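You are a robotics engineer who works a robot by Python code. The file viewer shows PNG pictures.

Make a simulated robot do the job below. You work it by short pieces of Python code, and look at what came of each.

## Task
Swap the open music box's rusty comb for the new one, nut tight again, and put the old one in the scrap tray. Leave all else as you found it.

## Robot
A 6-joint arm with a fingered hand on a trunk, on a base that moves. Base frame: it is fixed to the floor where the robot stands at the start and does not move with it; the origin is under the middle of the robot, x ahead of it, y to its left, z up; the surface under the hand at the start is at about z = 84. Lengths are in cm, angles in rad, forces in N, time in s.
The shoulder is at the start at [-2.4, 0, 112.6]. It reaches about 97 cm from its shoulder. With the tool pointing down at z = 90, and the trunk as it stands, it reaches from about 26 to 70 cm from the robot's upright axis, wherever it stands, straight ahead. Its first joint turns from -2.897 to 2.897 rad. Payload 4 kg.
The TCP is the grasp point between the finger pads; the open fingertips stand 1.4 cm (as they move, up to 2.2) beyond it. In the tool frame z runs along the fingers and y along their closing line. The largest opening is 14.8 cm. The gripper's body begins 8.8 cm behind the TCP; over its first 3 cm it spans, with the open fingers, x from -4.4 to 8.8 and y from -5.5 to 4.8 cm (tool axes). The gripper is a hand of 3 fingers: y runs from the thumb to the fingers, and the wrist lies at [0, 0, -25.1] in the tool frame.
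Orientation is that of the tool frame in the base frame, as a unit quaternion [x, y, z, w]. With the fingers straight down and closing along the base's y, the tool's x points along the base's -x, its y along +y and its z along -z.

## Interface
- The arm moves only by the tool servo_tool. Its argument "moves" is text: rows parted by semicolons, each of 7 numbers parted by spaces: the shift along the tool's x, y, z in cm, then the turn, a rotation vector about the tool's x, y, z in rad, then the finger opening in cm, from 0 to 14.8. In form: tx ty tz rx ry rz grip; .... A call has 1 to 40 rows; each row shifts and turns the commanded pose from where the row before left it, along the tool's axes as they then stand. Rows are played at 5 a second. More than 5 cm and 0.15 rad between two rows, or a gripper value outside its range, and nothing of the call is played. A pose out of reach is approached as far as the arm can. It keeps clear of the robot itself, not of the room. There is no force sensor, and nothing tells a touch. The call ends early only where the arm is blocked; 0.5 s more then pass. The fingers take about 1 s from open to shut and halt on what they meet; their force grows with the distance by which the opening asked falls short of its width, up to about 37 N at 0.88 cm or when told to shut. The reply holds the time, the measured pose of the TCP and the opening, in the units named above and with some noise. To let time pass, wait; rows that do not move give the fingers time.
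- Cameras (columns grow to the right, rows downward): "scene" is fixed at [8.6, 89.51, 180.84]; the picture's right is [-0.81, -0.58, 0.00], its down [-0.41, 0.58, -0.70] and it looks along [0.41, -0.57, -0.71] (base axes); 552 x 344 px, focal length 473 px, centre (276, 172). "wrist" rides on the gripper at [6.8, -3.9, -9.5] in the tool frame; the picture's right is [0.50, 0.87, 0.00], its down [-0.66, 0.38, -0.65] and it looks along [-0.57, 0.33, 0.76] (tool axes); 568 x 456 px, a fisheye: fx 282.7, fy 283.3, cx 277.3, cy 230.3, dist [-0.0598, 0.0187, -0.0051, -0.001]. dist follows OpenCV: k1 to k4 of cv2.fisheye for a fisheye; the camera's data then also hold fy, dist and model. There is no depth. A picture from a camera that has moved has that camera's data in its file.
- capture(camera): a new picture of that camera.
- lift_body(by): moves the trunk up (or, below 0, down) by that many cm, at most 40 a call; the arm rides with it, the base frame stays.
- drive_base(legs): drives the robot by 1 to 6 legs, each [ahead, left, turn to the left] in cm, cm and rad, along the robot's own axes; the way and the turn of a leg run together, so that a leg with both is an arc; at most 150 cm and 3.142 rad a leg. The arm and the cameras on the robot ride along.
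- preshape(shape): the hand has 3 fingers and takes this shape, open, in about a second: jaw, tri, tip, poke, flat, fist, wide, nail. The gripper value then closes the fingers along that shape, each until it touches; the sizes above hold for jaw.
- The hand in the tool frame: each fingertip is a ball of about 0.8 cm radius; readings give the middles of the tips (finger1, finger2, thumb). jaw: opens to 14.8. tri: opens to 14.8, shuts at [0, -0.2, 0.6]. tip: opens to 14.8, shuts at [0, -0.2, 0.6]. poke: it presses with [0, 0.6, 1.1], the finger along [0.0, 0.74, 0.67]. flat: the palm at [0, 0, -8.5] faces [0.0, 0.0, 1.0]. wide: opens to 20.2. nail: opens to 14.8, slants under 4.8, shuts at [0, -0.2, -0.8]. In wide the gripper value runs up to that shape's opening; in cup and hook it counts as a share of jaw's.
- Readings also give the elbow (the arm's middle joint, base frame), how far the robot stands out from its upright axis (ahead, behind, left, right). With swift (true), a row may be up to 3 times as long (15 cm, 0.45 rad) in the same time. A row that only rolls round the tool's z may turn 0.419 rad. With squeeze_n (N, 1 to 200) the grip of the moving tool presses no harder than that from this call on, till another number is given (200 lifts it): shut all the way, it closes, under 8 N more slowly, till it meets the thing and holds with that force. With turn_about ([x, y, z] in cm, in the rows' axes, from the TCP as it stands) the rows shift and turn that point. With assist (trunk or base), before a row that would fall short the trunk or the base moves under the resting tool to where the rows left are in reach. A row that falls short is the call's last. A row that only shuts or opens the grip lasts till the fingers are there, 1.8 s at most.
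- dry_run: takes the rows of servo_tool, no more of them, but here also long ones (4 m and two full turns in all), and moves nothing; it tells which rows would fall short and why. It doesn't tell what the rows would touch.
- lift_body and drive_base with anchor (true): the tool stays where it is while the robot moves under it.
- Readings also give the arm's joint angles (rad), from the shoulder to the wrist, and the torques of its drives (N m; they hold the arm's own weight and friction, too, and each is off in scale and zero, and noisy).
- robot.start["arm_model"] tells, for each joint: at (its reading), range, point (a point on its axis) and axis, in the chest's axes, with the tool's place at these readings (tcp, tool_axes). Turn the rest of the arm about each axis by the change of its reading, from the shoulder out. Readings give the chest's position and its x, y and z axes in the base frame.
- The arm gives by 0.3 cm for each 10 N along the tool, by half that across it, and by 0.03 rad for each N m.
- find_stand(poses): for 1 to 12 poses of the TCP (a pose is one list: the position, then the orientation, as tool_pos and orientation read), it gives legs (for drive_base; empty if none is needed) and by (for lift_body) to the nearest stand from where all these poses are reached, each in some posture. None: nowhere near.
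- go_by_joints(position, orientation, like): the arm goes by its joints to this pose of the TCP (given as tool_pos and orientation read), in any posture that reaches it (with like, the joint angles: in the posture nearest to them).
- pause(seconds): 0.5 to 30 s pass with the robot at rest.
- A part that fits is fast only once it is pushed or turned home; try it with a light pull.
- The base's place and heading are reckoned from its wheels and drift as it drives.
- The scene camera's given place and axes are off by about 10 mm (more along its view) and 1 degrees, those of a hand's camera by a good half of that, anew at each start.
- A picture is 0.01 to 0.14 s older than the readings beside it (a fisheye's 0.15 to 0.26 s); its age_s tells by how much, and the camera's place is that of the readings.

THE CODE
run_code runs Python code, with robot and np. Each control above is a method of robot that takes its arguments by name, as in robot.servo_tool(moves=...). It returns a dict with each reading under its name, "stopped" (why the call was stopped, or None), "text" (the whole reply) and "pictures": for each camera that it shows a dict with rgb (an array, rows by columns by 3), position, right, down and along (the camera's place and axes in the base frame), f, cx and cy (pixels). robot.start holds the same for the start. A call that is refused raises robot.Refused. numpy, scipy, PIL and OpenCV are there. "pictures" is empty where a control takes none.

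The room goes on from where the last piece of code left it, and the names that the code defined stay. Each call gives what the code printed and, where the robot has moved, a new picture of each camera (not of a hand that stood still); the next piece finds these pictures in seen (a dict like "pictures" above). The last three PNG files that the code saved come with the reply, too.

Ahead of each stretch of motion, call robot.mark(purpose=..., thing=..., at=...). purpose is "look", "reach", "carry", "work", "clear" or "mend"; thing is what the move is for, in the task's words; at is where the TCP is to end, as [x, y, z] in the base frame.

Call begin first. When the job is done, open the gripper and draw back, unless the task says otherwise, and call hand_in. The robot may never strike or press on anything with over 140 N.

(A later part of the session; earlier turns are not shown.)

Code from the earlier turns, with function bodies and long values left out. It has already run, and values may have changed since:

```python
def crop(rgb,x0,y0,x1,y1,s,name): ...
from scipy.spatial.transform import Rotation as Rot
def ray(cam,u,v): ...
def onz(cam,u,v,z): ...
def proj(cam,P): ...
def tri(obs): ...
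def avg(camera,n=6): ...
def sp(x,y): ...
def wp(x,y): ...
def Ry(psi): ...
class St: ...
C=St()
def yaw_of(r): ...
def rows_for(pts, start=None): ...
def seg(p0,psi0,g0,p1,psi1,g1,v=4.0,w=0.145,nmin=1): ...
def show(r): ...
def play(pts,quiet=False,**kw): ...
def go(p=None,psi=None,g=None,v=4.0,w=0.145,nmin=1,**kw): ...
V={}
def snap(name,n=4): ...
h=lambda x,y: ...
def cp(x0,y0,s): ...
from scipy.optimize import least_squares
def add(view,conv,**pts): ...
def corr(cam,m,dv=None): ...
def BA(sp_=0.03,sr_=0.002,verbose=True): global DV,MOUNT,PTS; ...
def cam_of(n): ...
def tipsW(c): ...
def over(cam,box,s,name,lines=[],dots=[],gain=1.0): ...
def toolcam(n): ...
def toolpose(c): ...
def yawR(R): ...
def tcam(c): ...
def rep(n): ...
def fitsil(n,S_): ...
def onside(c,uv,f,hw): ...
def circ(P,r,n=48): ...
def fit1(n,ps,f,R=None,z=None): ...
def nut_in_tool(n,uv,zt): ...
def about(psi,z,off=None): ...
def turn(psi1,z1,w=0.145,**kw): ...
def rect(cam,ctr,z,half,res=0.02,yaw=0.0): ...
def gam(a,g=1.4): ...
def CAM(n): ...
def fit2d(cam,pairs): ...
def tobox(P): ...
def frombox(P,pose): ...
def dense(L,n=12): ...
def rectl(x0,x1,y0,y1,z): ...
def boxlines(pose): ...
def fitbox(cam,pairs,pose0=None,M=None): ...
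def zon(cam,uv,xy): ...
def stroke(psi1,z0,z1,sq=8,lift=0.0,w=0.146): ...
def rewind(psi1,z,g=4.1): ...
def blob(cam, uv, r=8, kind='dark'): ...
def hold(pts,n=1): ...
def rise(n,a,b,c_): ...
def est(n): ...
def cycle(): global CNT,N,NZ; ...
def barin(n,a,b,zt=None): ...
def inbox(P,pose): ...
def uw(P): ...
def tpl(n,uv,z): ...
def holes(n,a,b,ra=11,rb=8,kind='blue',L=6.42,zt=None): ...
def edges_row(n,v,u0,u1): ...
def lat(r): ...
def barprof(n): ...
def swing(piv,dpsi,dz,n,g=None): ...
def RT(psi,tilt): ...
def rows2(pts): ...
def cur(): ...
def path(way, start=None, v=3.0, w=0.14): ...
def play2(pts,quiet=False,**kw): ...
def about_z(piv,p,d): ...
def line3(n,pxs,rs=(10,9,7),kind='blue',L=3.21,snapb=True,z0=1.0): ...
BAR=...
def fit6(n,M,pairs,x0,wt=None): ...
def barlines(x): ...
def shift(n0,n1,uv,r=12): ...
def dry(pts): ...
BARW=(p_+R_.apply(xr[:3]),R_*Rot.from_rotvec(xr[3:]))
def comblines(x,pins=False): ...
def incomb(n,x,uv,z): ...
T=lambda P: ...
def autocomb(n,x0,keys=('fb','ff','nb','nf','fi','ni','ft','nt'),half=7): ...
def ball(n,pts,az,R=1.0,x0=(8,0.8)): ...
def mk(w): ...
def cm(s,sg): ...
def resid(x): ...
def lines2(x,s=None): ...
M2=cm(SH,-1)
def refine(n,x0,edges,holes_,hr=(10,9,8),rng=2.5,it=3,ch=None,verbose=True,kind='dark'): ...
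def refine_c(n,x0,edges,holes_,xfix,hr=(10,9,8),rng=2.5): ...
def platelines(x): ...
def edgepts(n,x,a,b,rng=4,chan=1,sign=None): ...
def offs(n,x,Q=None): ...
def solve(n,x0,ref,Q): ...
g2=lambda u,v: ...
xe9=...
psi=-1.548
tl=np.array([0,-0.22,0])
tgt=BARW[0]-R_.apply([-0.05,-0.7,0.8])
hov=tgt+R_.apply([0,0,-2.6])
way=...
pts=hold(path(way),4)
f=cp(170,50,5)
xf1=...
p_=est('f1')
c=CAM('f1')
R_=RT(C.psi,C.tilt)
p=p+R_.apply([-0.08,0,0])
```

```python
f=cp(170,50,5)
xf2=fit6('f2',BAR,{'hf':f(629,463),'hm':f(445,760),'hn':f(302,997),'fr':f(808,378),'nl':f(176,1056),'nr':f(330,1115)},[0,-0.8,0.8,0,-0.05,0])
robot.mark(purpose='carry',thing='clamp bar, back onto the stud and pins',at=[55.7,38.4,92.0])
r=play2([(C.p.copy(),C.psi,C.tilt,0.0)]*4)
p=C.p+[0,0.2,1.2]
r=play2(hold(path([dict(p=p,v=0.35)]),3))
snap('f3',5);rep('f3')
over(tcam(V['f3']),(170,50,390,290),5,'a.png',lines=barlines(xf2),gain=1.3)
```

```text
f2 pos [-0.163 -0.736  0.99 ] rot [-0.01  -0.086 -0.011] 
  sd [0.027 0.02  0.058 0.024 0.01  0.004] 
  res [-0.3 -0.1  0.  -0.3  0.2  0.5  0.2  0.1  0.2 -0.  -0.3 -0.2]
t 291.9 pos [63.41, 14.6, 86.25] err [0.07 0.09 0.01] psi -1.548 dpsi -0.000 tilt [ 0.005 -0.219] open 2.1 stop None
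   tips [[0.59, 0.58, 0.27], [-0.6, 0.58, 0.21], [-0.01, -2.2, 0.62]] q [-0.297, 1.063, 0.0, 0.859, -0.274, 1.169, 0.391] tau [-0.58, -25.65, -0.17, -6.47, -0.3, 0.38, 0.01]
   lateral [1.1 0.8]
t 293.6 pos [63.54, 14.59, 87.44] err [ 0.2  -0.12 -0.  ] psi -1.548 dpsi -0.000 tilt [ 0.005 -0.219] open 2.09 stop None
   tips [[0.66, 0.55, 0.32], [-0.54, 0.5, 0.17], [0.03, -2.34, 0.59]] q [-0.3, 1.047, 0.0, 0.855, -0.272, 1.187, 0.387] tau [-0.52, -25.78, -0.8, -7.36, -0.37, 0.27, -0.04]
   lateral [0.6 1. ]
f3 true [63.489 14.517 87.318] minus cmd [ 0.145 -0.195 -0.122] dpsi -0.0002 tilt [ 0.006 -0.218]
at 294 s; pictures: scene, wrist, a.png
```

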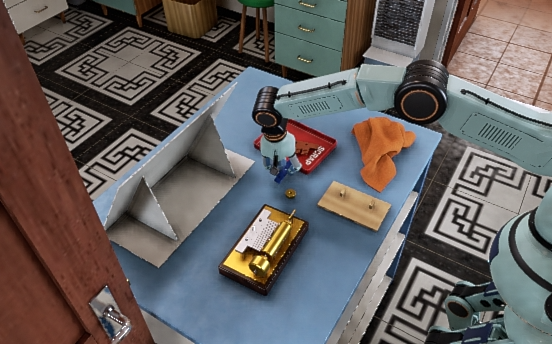

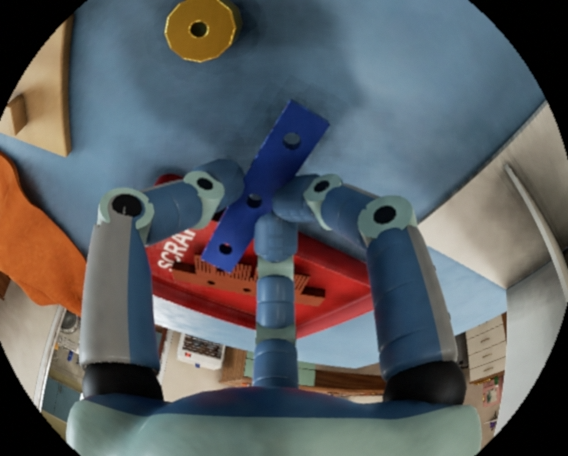

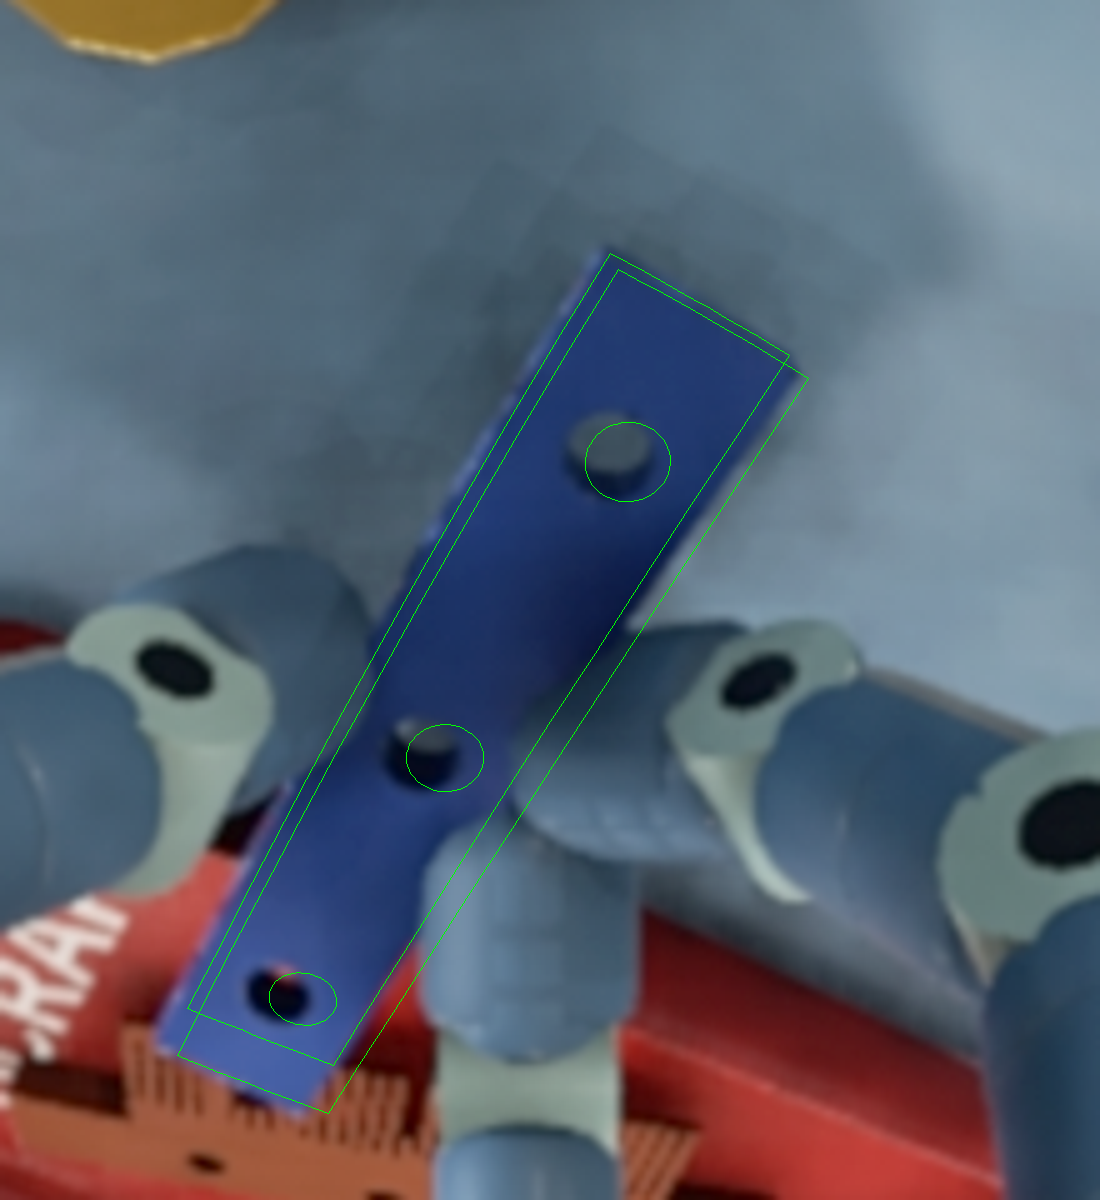

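```python
xf3=fit6('f3',BAR,{'hf':f(609,455),'hm':f(422,754),'hn':f(278,994),'fr':f(795,372),'fl':f(606,250),'nl':f(157,1046),'nr':f(304,1116)},xf2)
a=V['f3']['rgb'].astype(float);b=np.clip((a[...,2]-a[...,1])*4+60,0,255).astype(np.uint8)
c=dict(tcam(V['f3']));c['rgb']=np.dstack([b]*3)
over(c,(190,85,345,285),6,'a.png',lines=barlines(xf3),gain=1.0)
over(tcam(V['f3']),(190,85,345,285),6,'b.png',gain=1.8)
```

```text
f3 pos [-0.105 -0.981  0.838] rot [-0.115 -0.078 -0.006] 
  sd [0.021 0.014 0.048 0.024 0.009 0.003] 
  res [ 0.2 -0.4  0.2 -0.3  0.2  0.2  0.6 -0.1 -0.8  0.8 -0.5 -0.2  0.   0.1]
at 294 s; pictures: a.png, b.png
```

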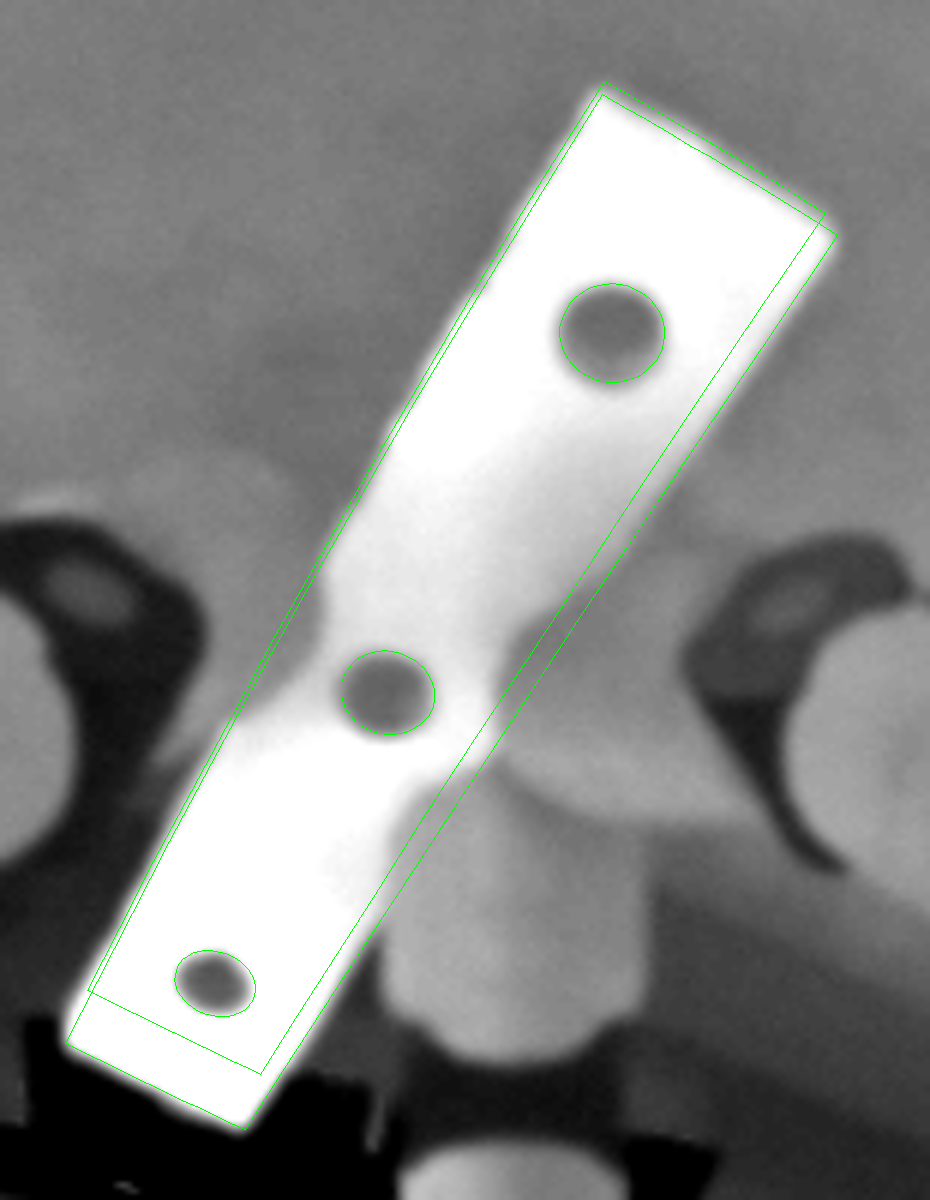

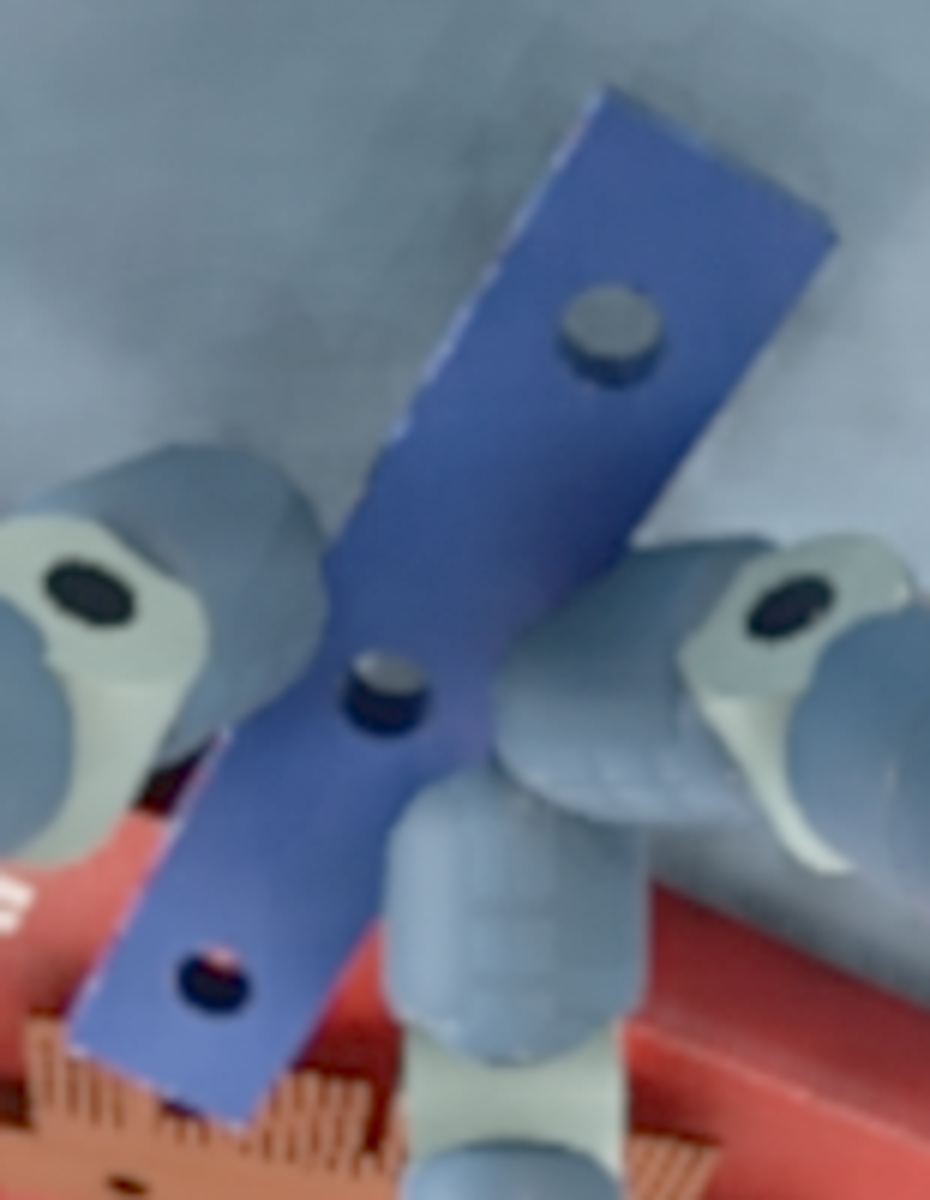

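```python
BAR.update({'hfb':(3.21,0,0.78),'hmb':(0,0,0.78),'hnb':(-3.21,0,0.78)})
f=cp(190,85,6)
xf3=fit6('f3',BAR,{'hf':f(611,334),'hm':f(386,692),'hn':f(214,984),'fr':f(838,236),'fl':f(606,92),'nl':f(68,1045),'nr':f(243,1130),'hfb':f(611,312),'hmb':f(398,644),'hnb':f(231,929)},xf3)
def barlines2(x):
    T=lambda P:Rot.from_rotvec(x[3:]).apply(np.array(P,float))+x[:3]
    return barlines(x)+[T(circ(np.array([h,0,0.78]),0.35)) for h in (-3.21,0,3.21)]
over(tcam(V['f3']),(190,85,345,285),6,'b.png',lines=barlines2(xf3),gain=1.8)
```

```text
f3 pos [-0.119 -0.977  0.868] rot [-0.11  -0.083 -0.003] 
  sd [0.019 0.013 0.045 0.014 0.008 0.002] 
  res [ 0.2 -0.1  0.3  0.1  0.  -0.  -0.1  0.1 -0.5  0.6 -0.6 -0.2  0.1 -0.1
  0.3 -1.1  0.3  0.4  0.1  0.2]
at 294 s; pictures: b.png
```

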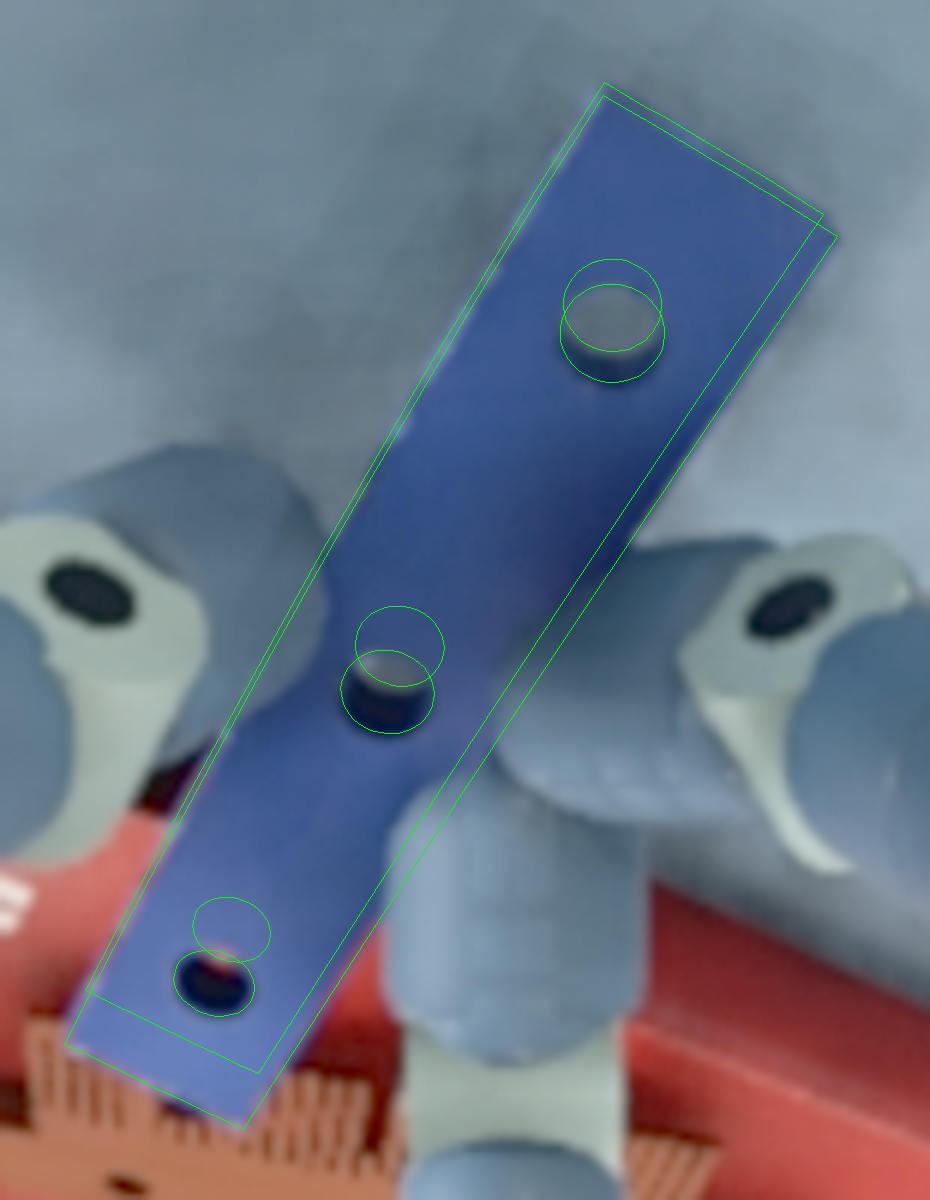

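```python
C.p=est('f3')
psi=-1.433;tl=np.array([0.095,0.083,0.0]);R_=RT(psi,tl)
print((R_*Rot.from_rotvec(xf3[3:])).as_matrix().T)
ST=np.array([54.8,38.17])
hov=np.r_[ST,93.1]-R_.apply(xf3[:3]);print(hov)
p0=C.p.copy();t0=C.tilt.copy();mix=lambda a:t0+(tl-t0)*a
way=[dict(p=p0+[0,0.5,1.2],v=0.9),dict(p=[62.3,19,91.3],psi=-1.52,tilt=mix(0.25),v=2.0),dict(p=[59,28,94.8],psi=-1.48,tilt=mix(0.65),v=2.4),dict(p=hov+[0.6,-2.2,1.0],psi=psi,tilt=mix(0.97),v=2.2),dict(p=hov+[0,-0.3,0.4],tilt=tl,v=1.1),dict(p=hov,v=0.3)]
pts=hold(path(way),3);r=play2(pts)
snap('f4',6);rep('f4')
over(tcam(V['f4']),(160,50,380,300),5,'a.png',lines=barlines2(xf3),gain=1.2)
```

```text
[[-0.14   0.99  -0.   ]
 [ 0.99   0.14   0.015]
 [ 0.015  0.002 -1.   ]]
[55.839 38.365 93.878]
t 297.9 pos [55.77, 38.39, 93.81] err [-0.07  0.02 -0.07] psi -1.433 dpsi -0.006 tilt [-0.108  0.068] open 2.06 stop None
   tips [[0.5, 0.61, 0.32], [-0.57, 0.67, 0.21], [-0.06, -2.18, 0.61]] q [-0.553, 1.105, 0.0, 0.56, 0.045, 1.421, 0.407] tau [-1.49, -27.17, -0.31, -7.1, 0.07, 0.2, -0.01]
   lateral [ 1.  -0.6]
f4 true [55.758 38.467 93.779] minus cmd [-0.081  0.102 -0.099] dpsi -0.0059 tilt [-0.109  0.068]
at 298 s; pictures: scene, wrist, a.png
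```

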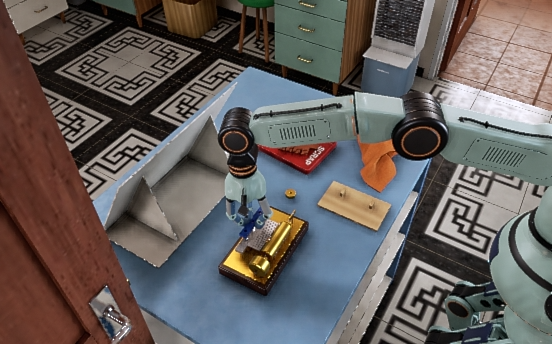

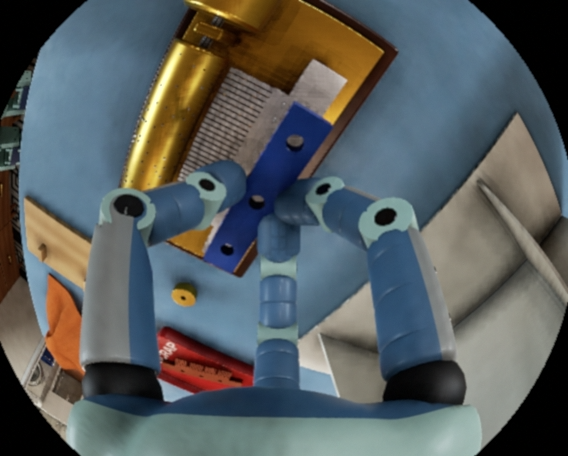

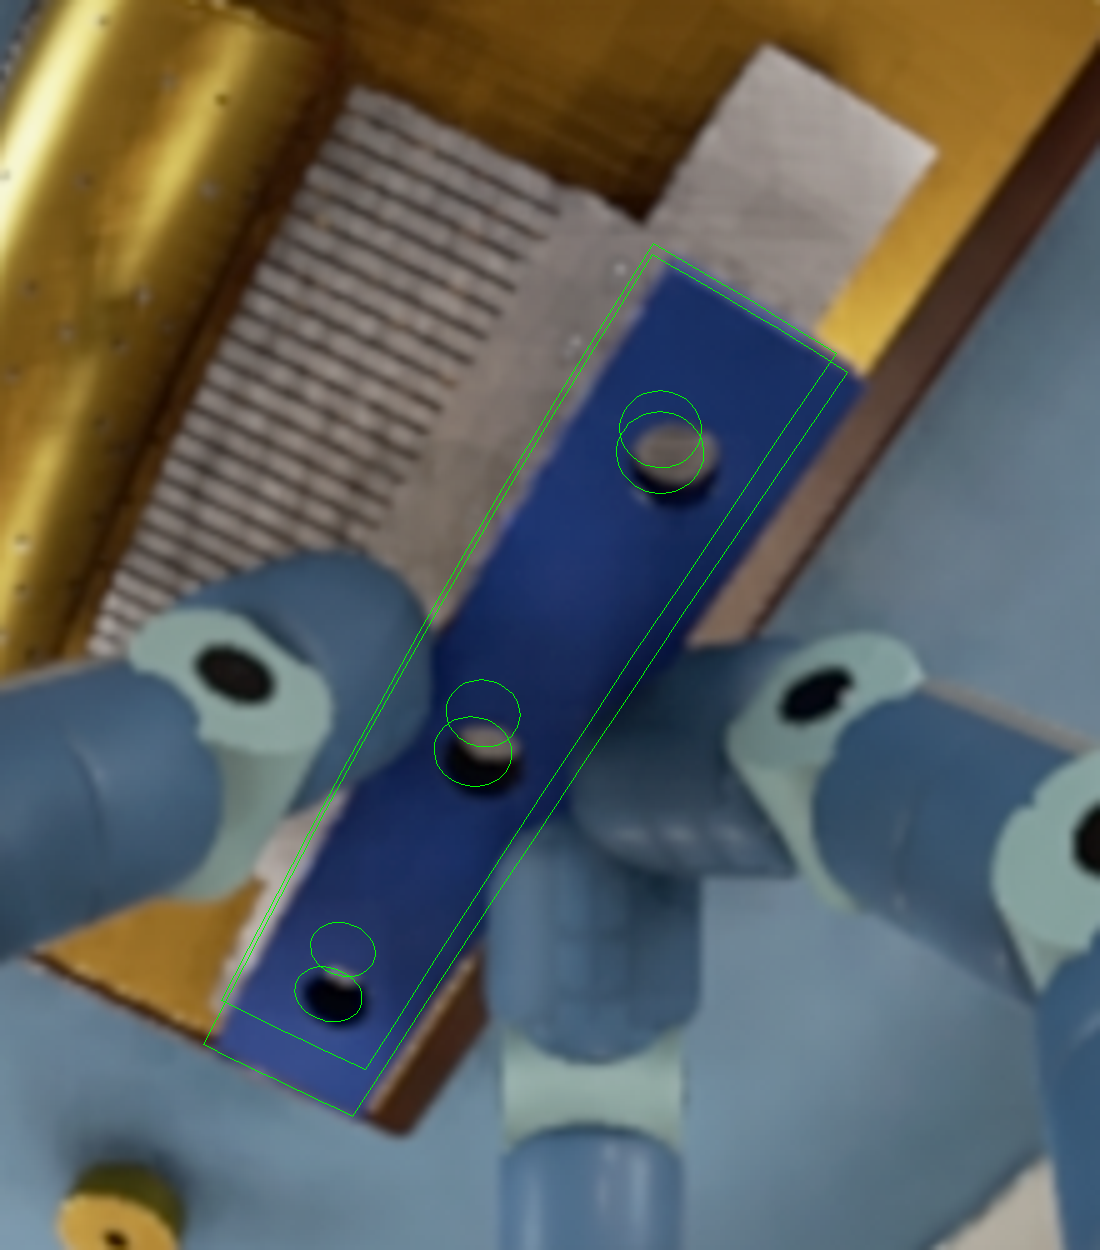

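```python
over(tcam(V['e9']),(270,70,440,270),6,'a.png',gain=0.9)
over(tcam(V['f4']),(215,35,405,215),6,'b.png',gain=1.2)
over(tcam(V['f4']),(155,180,305,290),7,'c.png',gain=1.5)
```

```text
at 298 s; pictures: a.png, b.png, c.png
```

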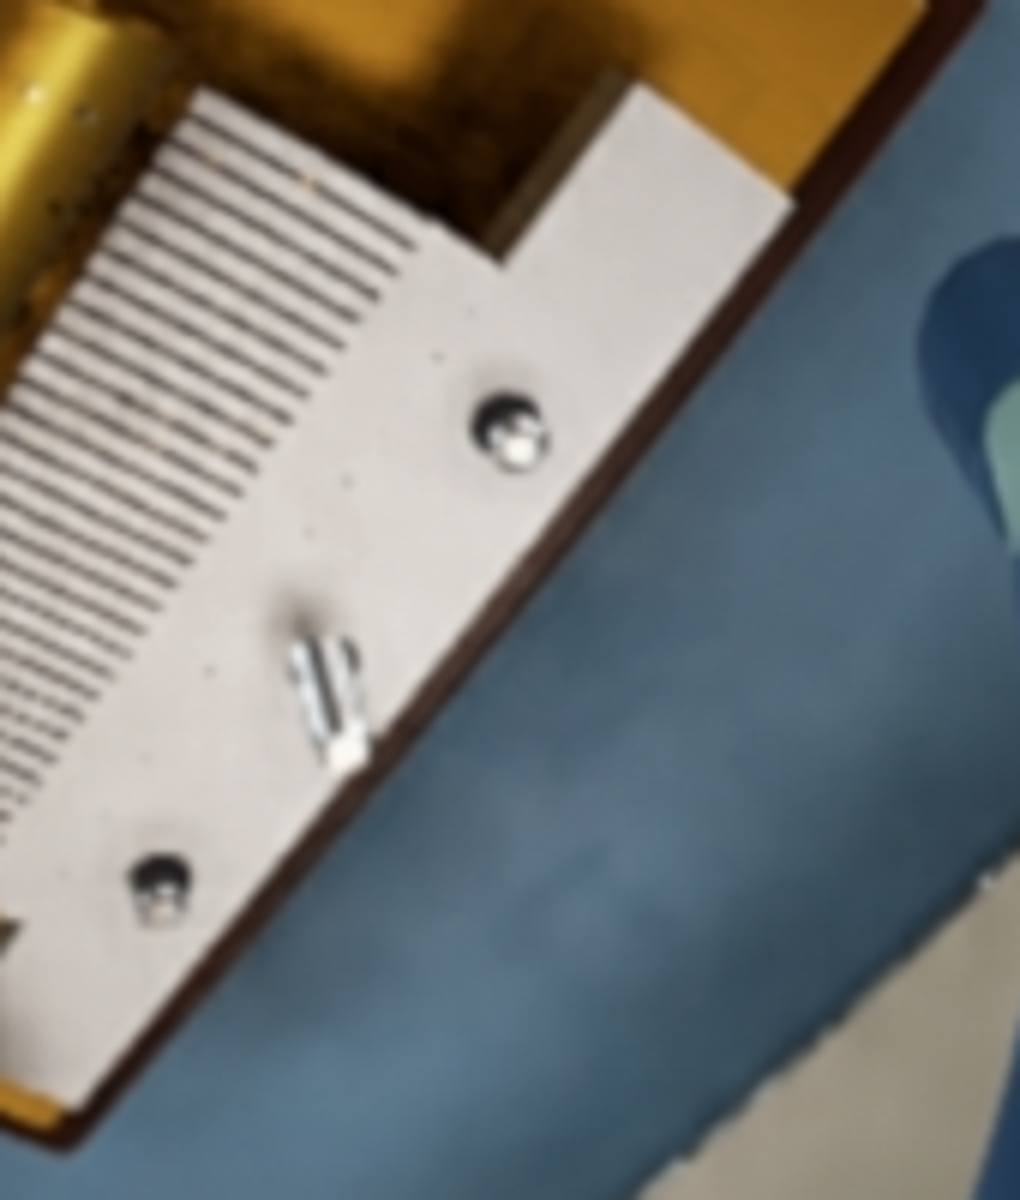

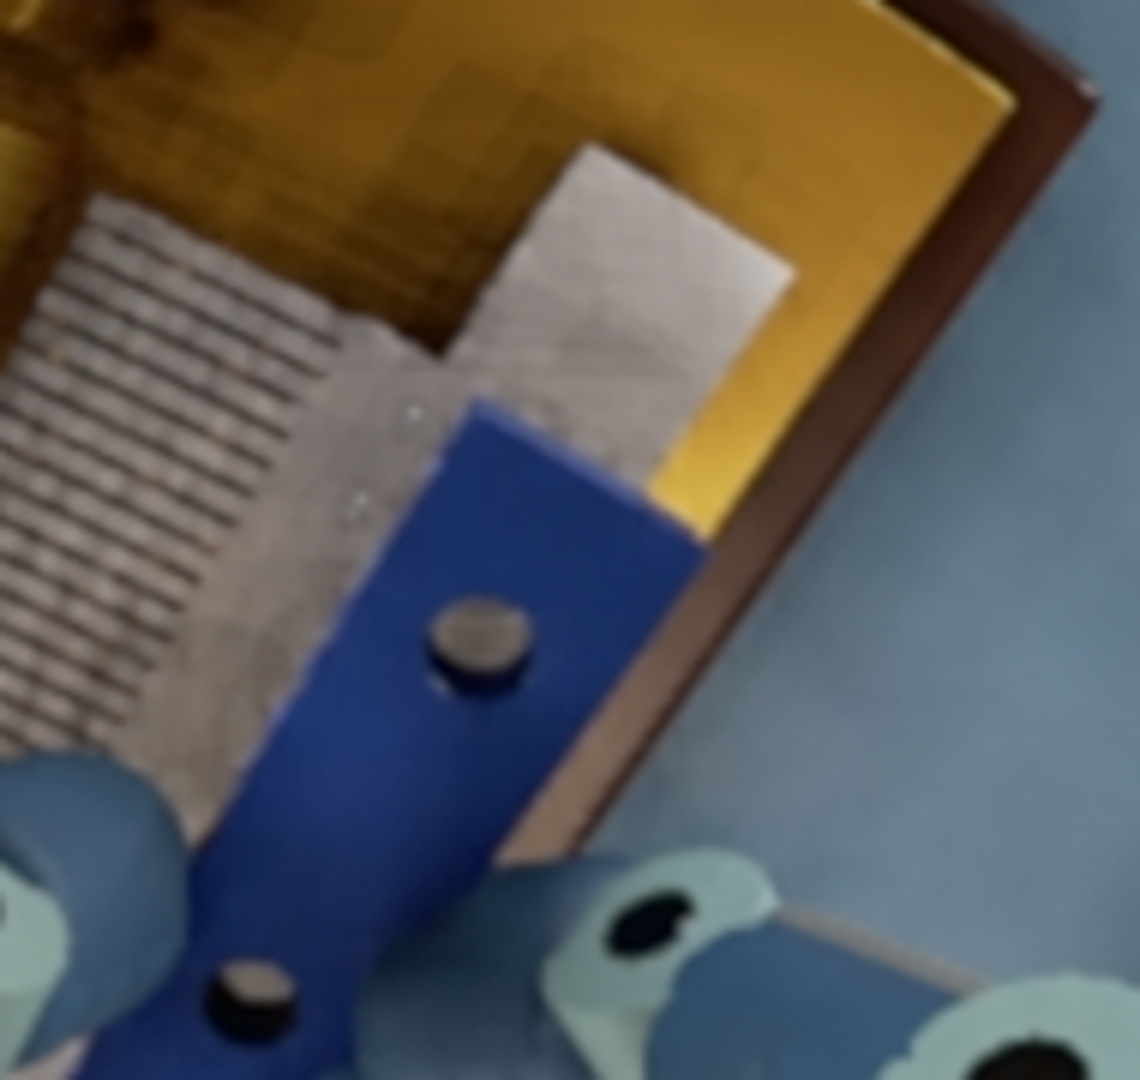

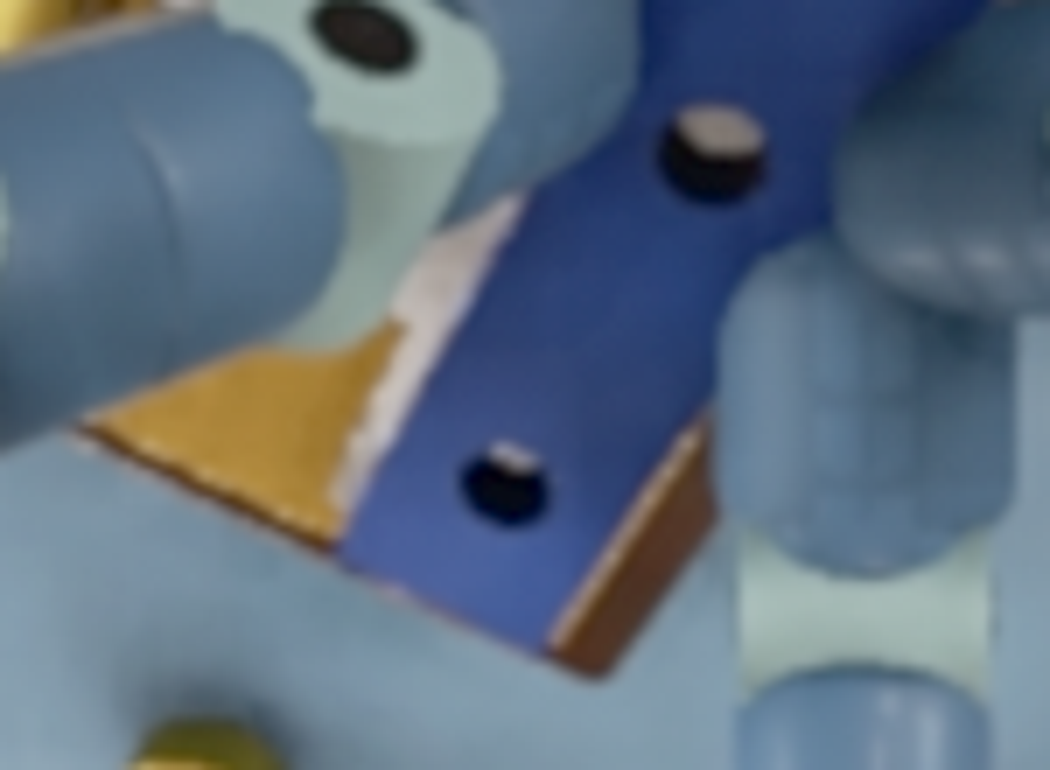

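```python
fa=cp(270,70,6);fb=cp(215,35,6);fc=cp(155,180,7)
def fitp(n,M,pairs,x0,rprior=None,sr=0.01):
    tc=tcam(V[n]);A=np.array([M[k] for k in pairs],float);uv=np.array(list(pairs.values()),float)
    T=lambda x,P:Rot.from_rotvec(x[3:]).apply(P)+x[:3]
    Rt=toolpose(V[n])[1]
    def res(x):
        zz=(Rt*Rot.from_rotvec(x[3:])).apply([0,0,1])[:2]
        return np.r_[(proj(tc,T(x,A))-uv).ravel(),0.4*zz/sr]
    s=least_squares(res,x0);print(n,'pos',s.x[:3],'rot',s.x[3:],'res',s.fun.round(1));return s.x
M3=cm((6.76,1,1,4.5,4.24,0.8),-1)
x9c=fitp('e9',M3,{'fb':fa(797,205),'ff':fa(641,81),'fi':fa(501,267),'ft':fa(203,87),'nb':fa(70,1113),'ni':fa(20,925),'hf':fa(506,424),'hn':fa(161,878),'hm':fa(323,660)},xe9)
print('pins/stud in comb',[incomb('e9',x9c,fa(*q),z).round(2) for q,z in [((518,448),-0.72),((161,909),-0.72),((348,752),-1.8)]])
lm={k:incomb('e9',x9c,fa(*q),0) for k,q in {'fb':(797,205),'ff':(641,81),'fi':(501,267),'ft':(203,87),'ni':(20,925)}.items()};print(lm)
lm['nf']=M3['nf'];lm['pc']=incomb('e9',x9c,g2(851,142),2.98);print(lm['pc'])
x4c=fitp('f4',lm,{'fb':fb(797,272),'ff':fb(590,139),'fi':fb(442,358),'ft':fb(98,192),'ni':fc(408,325),'nf':fc(328,502),'pc':fb(1020,100)},[-0.1,-0.6,4.1,-0.1,-0.08,0])
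xf4=fit6('f4',BAR,{'hf':fb(480,647),'hm':fb(252,1001),'hn':fc(506,486),'fr':fb(713,548),'fl':fb(478,408),'nl':fc(335,556),'nr':fc(545,657),'hfb':fb(482,621),'hmb':fb(266,955),'hnb':fc(523,422)},xf3)
Rc=Rot.from_rotvec(x4c[3:]);Rb=Rot.from_rotvec(xf4[3:])
print('bar bottom hole in comb frame',Rc.inv().apply(Rb.apply([0,0,0.78])+xf4[:3]-x4c[:3]),'rel rot',(Rc.inv()*Rb).as_rotvec())
print('comb top z',(est('f4')+toolpose(V['f4'])[1].apply(x4c[:3])))
```

```text
e9 pos [0.425 3.165 5.282] rot [ 0.001 -0.003 -0.006] res [-0.4  0.  -0.3  0.2  0.3 -0.1  0.2 -0.9  0.5 -0.7  0.2  0.   0.1  0.1
 -0.6  0.4 -0.1  1.  -0.  -0. ]
pins/stud in comb [array([ 3.21, -0.1 , -0.72]), array([-3.05, -0.1 , -0.72]), array([ 0.11, -0.09, -1.8 ])]
{'fb': array([6.78 , 1.021, 0.   ]), 'ff': array([ 6.778, -0.991,  0.   ]), 'fi': array([ 4.484, -1.008,  0.   ]), 'ft': array([ 4.449, -4.224,  0.   ]), 'ni': array([-4.504, -1.013,  0.   ])}
[10.002  2.477  2.98 ]
f4 pos [-0.371 -0.578  3.872] rot [-0.097 -0.086 -0.005] res [ 0.1 -0.4 -0.2  0.1  0.1  0.5 -0.1 -0.3  0.4  0.3 -0.3 -0.4 -0.   0.1
 -0.  -0.1]
f4 pos [-0.094 -0.857  0.796] rot [-0.104 -0.067  0.004] 
  sd [0.019 0.014 0.045 0.014 0.008 0.002] 
  res [ 0.5 -0.   0.1  0.2  0.3  0.3 -0.4  0.7 -0.2 -0.1 -0.4 -0.  -0.5 -0.2
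  0.1 -0.8 -0.3 -0.1  0.7  0.2]
bar bottom hole in comb frame [ 0.025  0.027 -2.321] rel rot [-0.007  0.019  0.01 ]
comb top z [54.823 38.246 89.98 ]
at 298 s; pictures: none, as the robot has not moved
```

```python
bx=np.array([np.cos(0.14),np.sin(0.14),0]);by=np.array([-np.sin(0.14),np.cos(0.14),0])
hp=C.p+RT(C.psi,C.tilt).apply(xf4[:3])
psi=C.psi+0.008;tl=C.tilt+[0.004,-0.01,0]
p=hp-0.07*bx-RT(psi,tl).apply(xf4[:3])
r=play2(hold(path([dict(p=p+[0,0,-0.25],psi=psi,tilt=tl,n=2),dict(p=p+[0,0,-1.1],v=0.15)]),2))
snap('f5',5);rep('f5')
over(tcam(V['f5']),(160,50,380,300),5,'a.png',lines=barlines2(xf4),gain=1.3)
```

```text
t 300.0 pos [55.6, 38.5, 92.77] err [-0.17  0.13 -0.  ] psi -1.425 dpsi -0.005 tilt [-0.103  0.058] open 2.06 stop None
   tips [[0.5, 0.61, 0.32], [-0.57, 0.67, 0.21], [-0.06, -2.18, 0.61]] q [-0.557, 1.11, 0.0, 0.581, 0.035, 1.396, 0.403] tau [-1.77, -26.88, -0.55, -6.8, 0.22, 0.12, -0.01]
   lateral [ 1.  -1.3]
f5 true [55.748 38.356 92.827] minus cmd [-0.022 -0.015  0.053] dpsi -0.0027 tilt [-0.101  0.058]
at 300 s; pictures: scene, wrist, a.png
```

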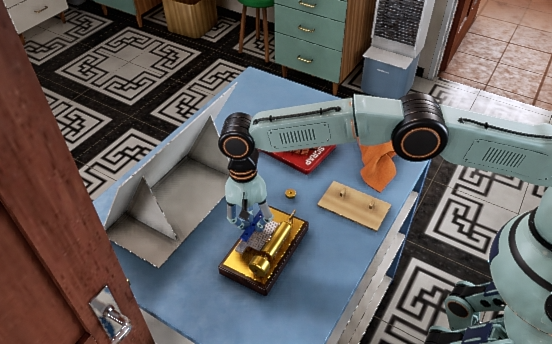

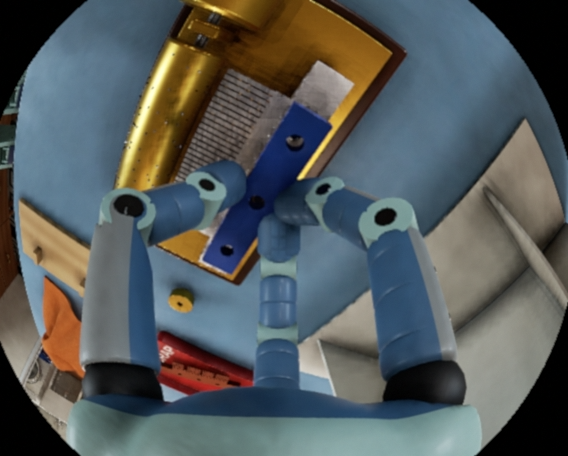

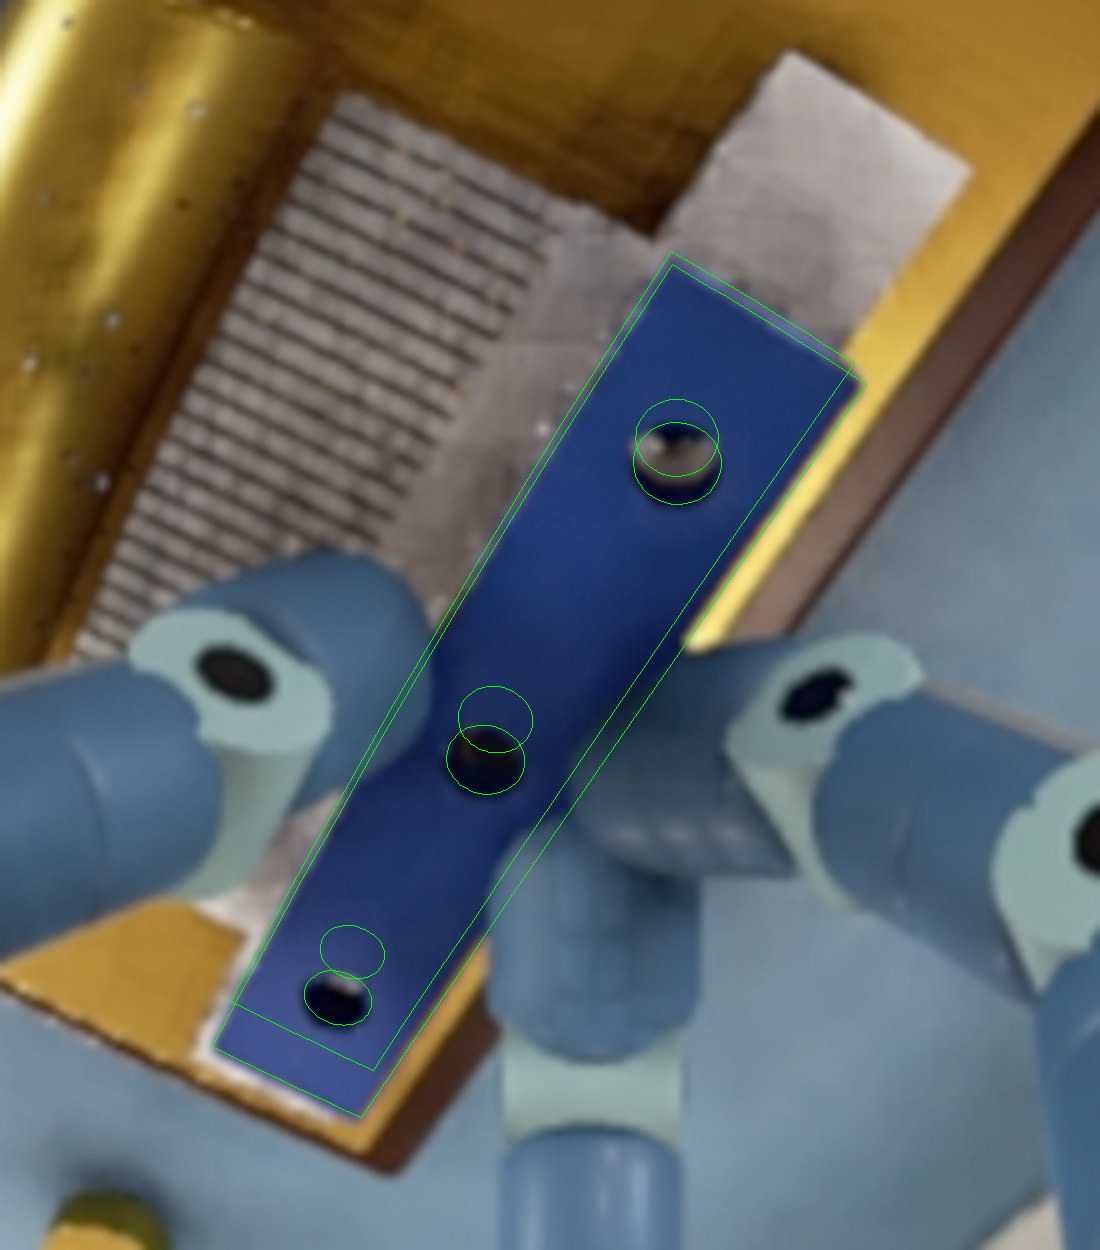

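```python
p=C.p+[0,0,-0.92]
r=play2(hold(path([dict(p=p,v=0.16)]),2))
snap('f6',5);rep('f6')
over(tcam(V['f6']),(160,50,380,300),5,'a.png',lines=barlines2(xf4),gain=1.3)
```

```text
t 301.7 pos [55.64, 38.49, 92.01] err [-0.13  0.12  0.16] psi -1.425 dpsi -0.005 tilt [-0.102  0.059] open 2.06 stop None
   tips [[0.5, 0.61, 0.32], [-0.57, 0.67, 0.21], [-0.06, -2.18, 0.61]] q [-0.555, 1.122, 0.0, 0.579, 0.037, 1.384, 0.401] tau [-1.51, -25.73, -0.19, -7.19, 0.07, 0.18, -0.01]
   lateral [ 0.9 -0.6]
f6 true [55.684 38.421 91.915] minus cmd [-0.086  0.05   0.061] dpsi -0.0044 tilt [-0.102  0.059]
at 302 s; pictures: scene, wrist, a.png
```

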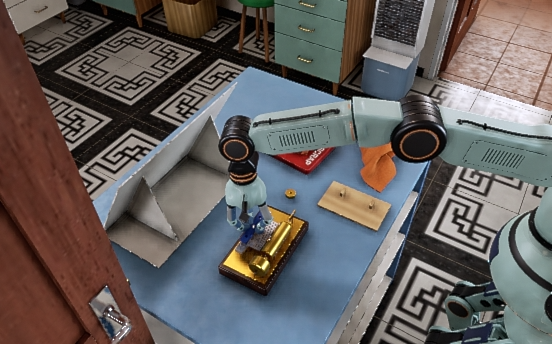

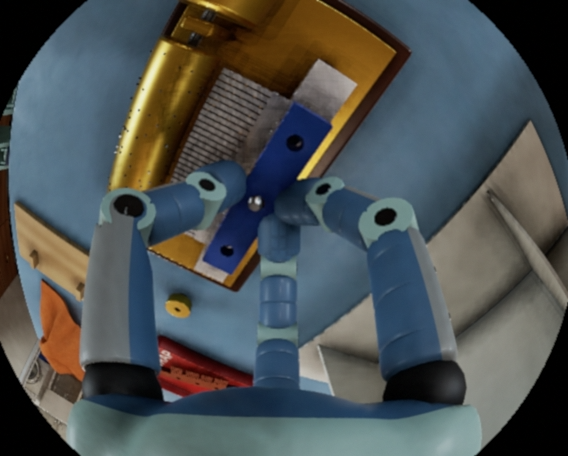

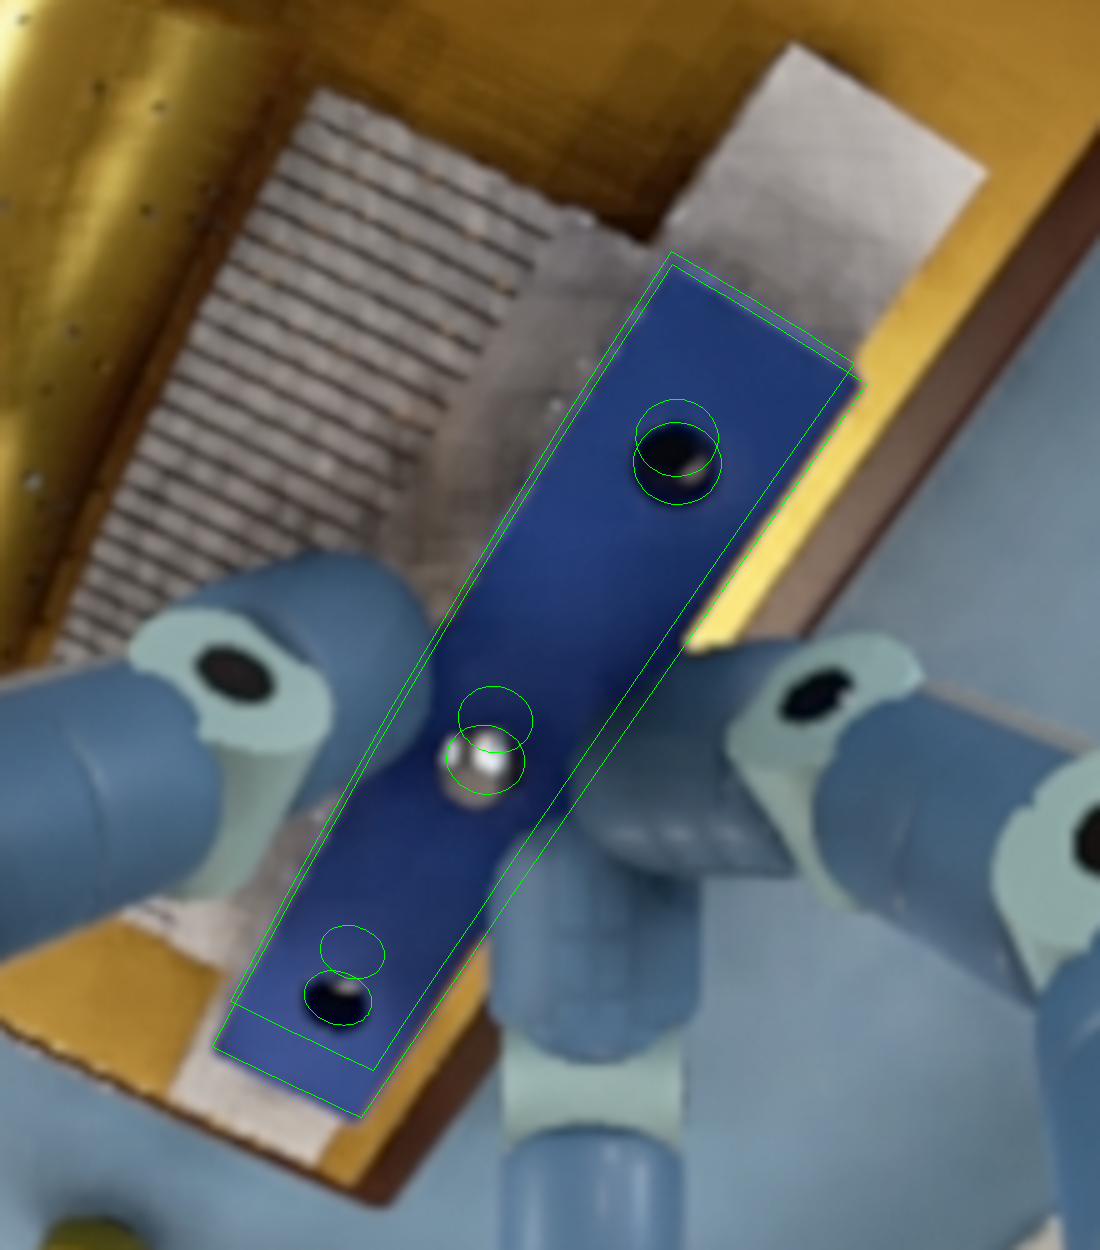

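```python
p=C.p+[0,0,-0.3]
r=play2(hold(path([dict(p=p,v=0.15)]),1))
robot.mark(purpose='clear',thing='clamp bar',at=(p+[0,0,2.8]).round(2).tolist())
r=play2([(p,C.psi,C.tilt,4.2)],quiet=True)
r=play2(hold(path([dict(p=p+[0,0,0.8],v=0.8),dict(p=p+[-0.4,-0.6,2.8],tilt=[0,0,0],v=1.1,w=0.07)]),2))
snap('f7',5);rep('f7')
over(tcam(V['f7']),(160,40,380,290),5,'a.png',gain=1.3)
s=avg('scene',8)
crop(gam(s['rgb']),210,190,320,300,9,'b.png')
```

```text
t 302.5 pos [55.62, 38.43, 91.69] err [-0.15  0.06  0.14] psi -1.425 dpsi -0.005 tilt [-0.105  0.059] open 2.06 stop None
   tips [[0.5, 0.61, 0.32], [-0.55, 0.56, 0.21], [-0.06, -2.18, 0.61]] q [-0.555, 1.124, 0.0, 0.583, 0.037, 1.381, 0.4] tau [-1.27, -24.69, -0.14, -5.79, 0.02, 0.12, -0.04]
   lateral [ 0.6 -0.6]
t 305.0 pos [55.28, 37.82, 94.35] err [-0.09  0.05 -0.  ] psi -1.425 dpsi -0.001 tilt [-0.     0.003] open 4.2 stop None
   tips [[2.41, 1.53, 0.56], [-2.5, 1.5, 0.57], [-0.03, -2.95, 0.61]] q [-0.592, 0.979, 0.0, 0.801, -0.075, 1.251, 0.466] tau [-1.43, -24.85, -0.42, -7.54, -0.14, 0.26, 0.03]
   lateral [0.7 0.3]
f7 true [55.209 37.844 94.271] minus cmd [-0.161  0.073 -0.083] dpsi -0.0022 tilt [0.    0.003]
at 305 s; pictures: scene, wrist, a.png, b.png
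```

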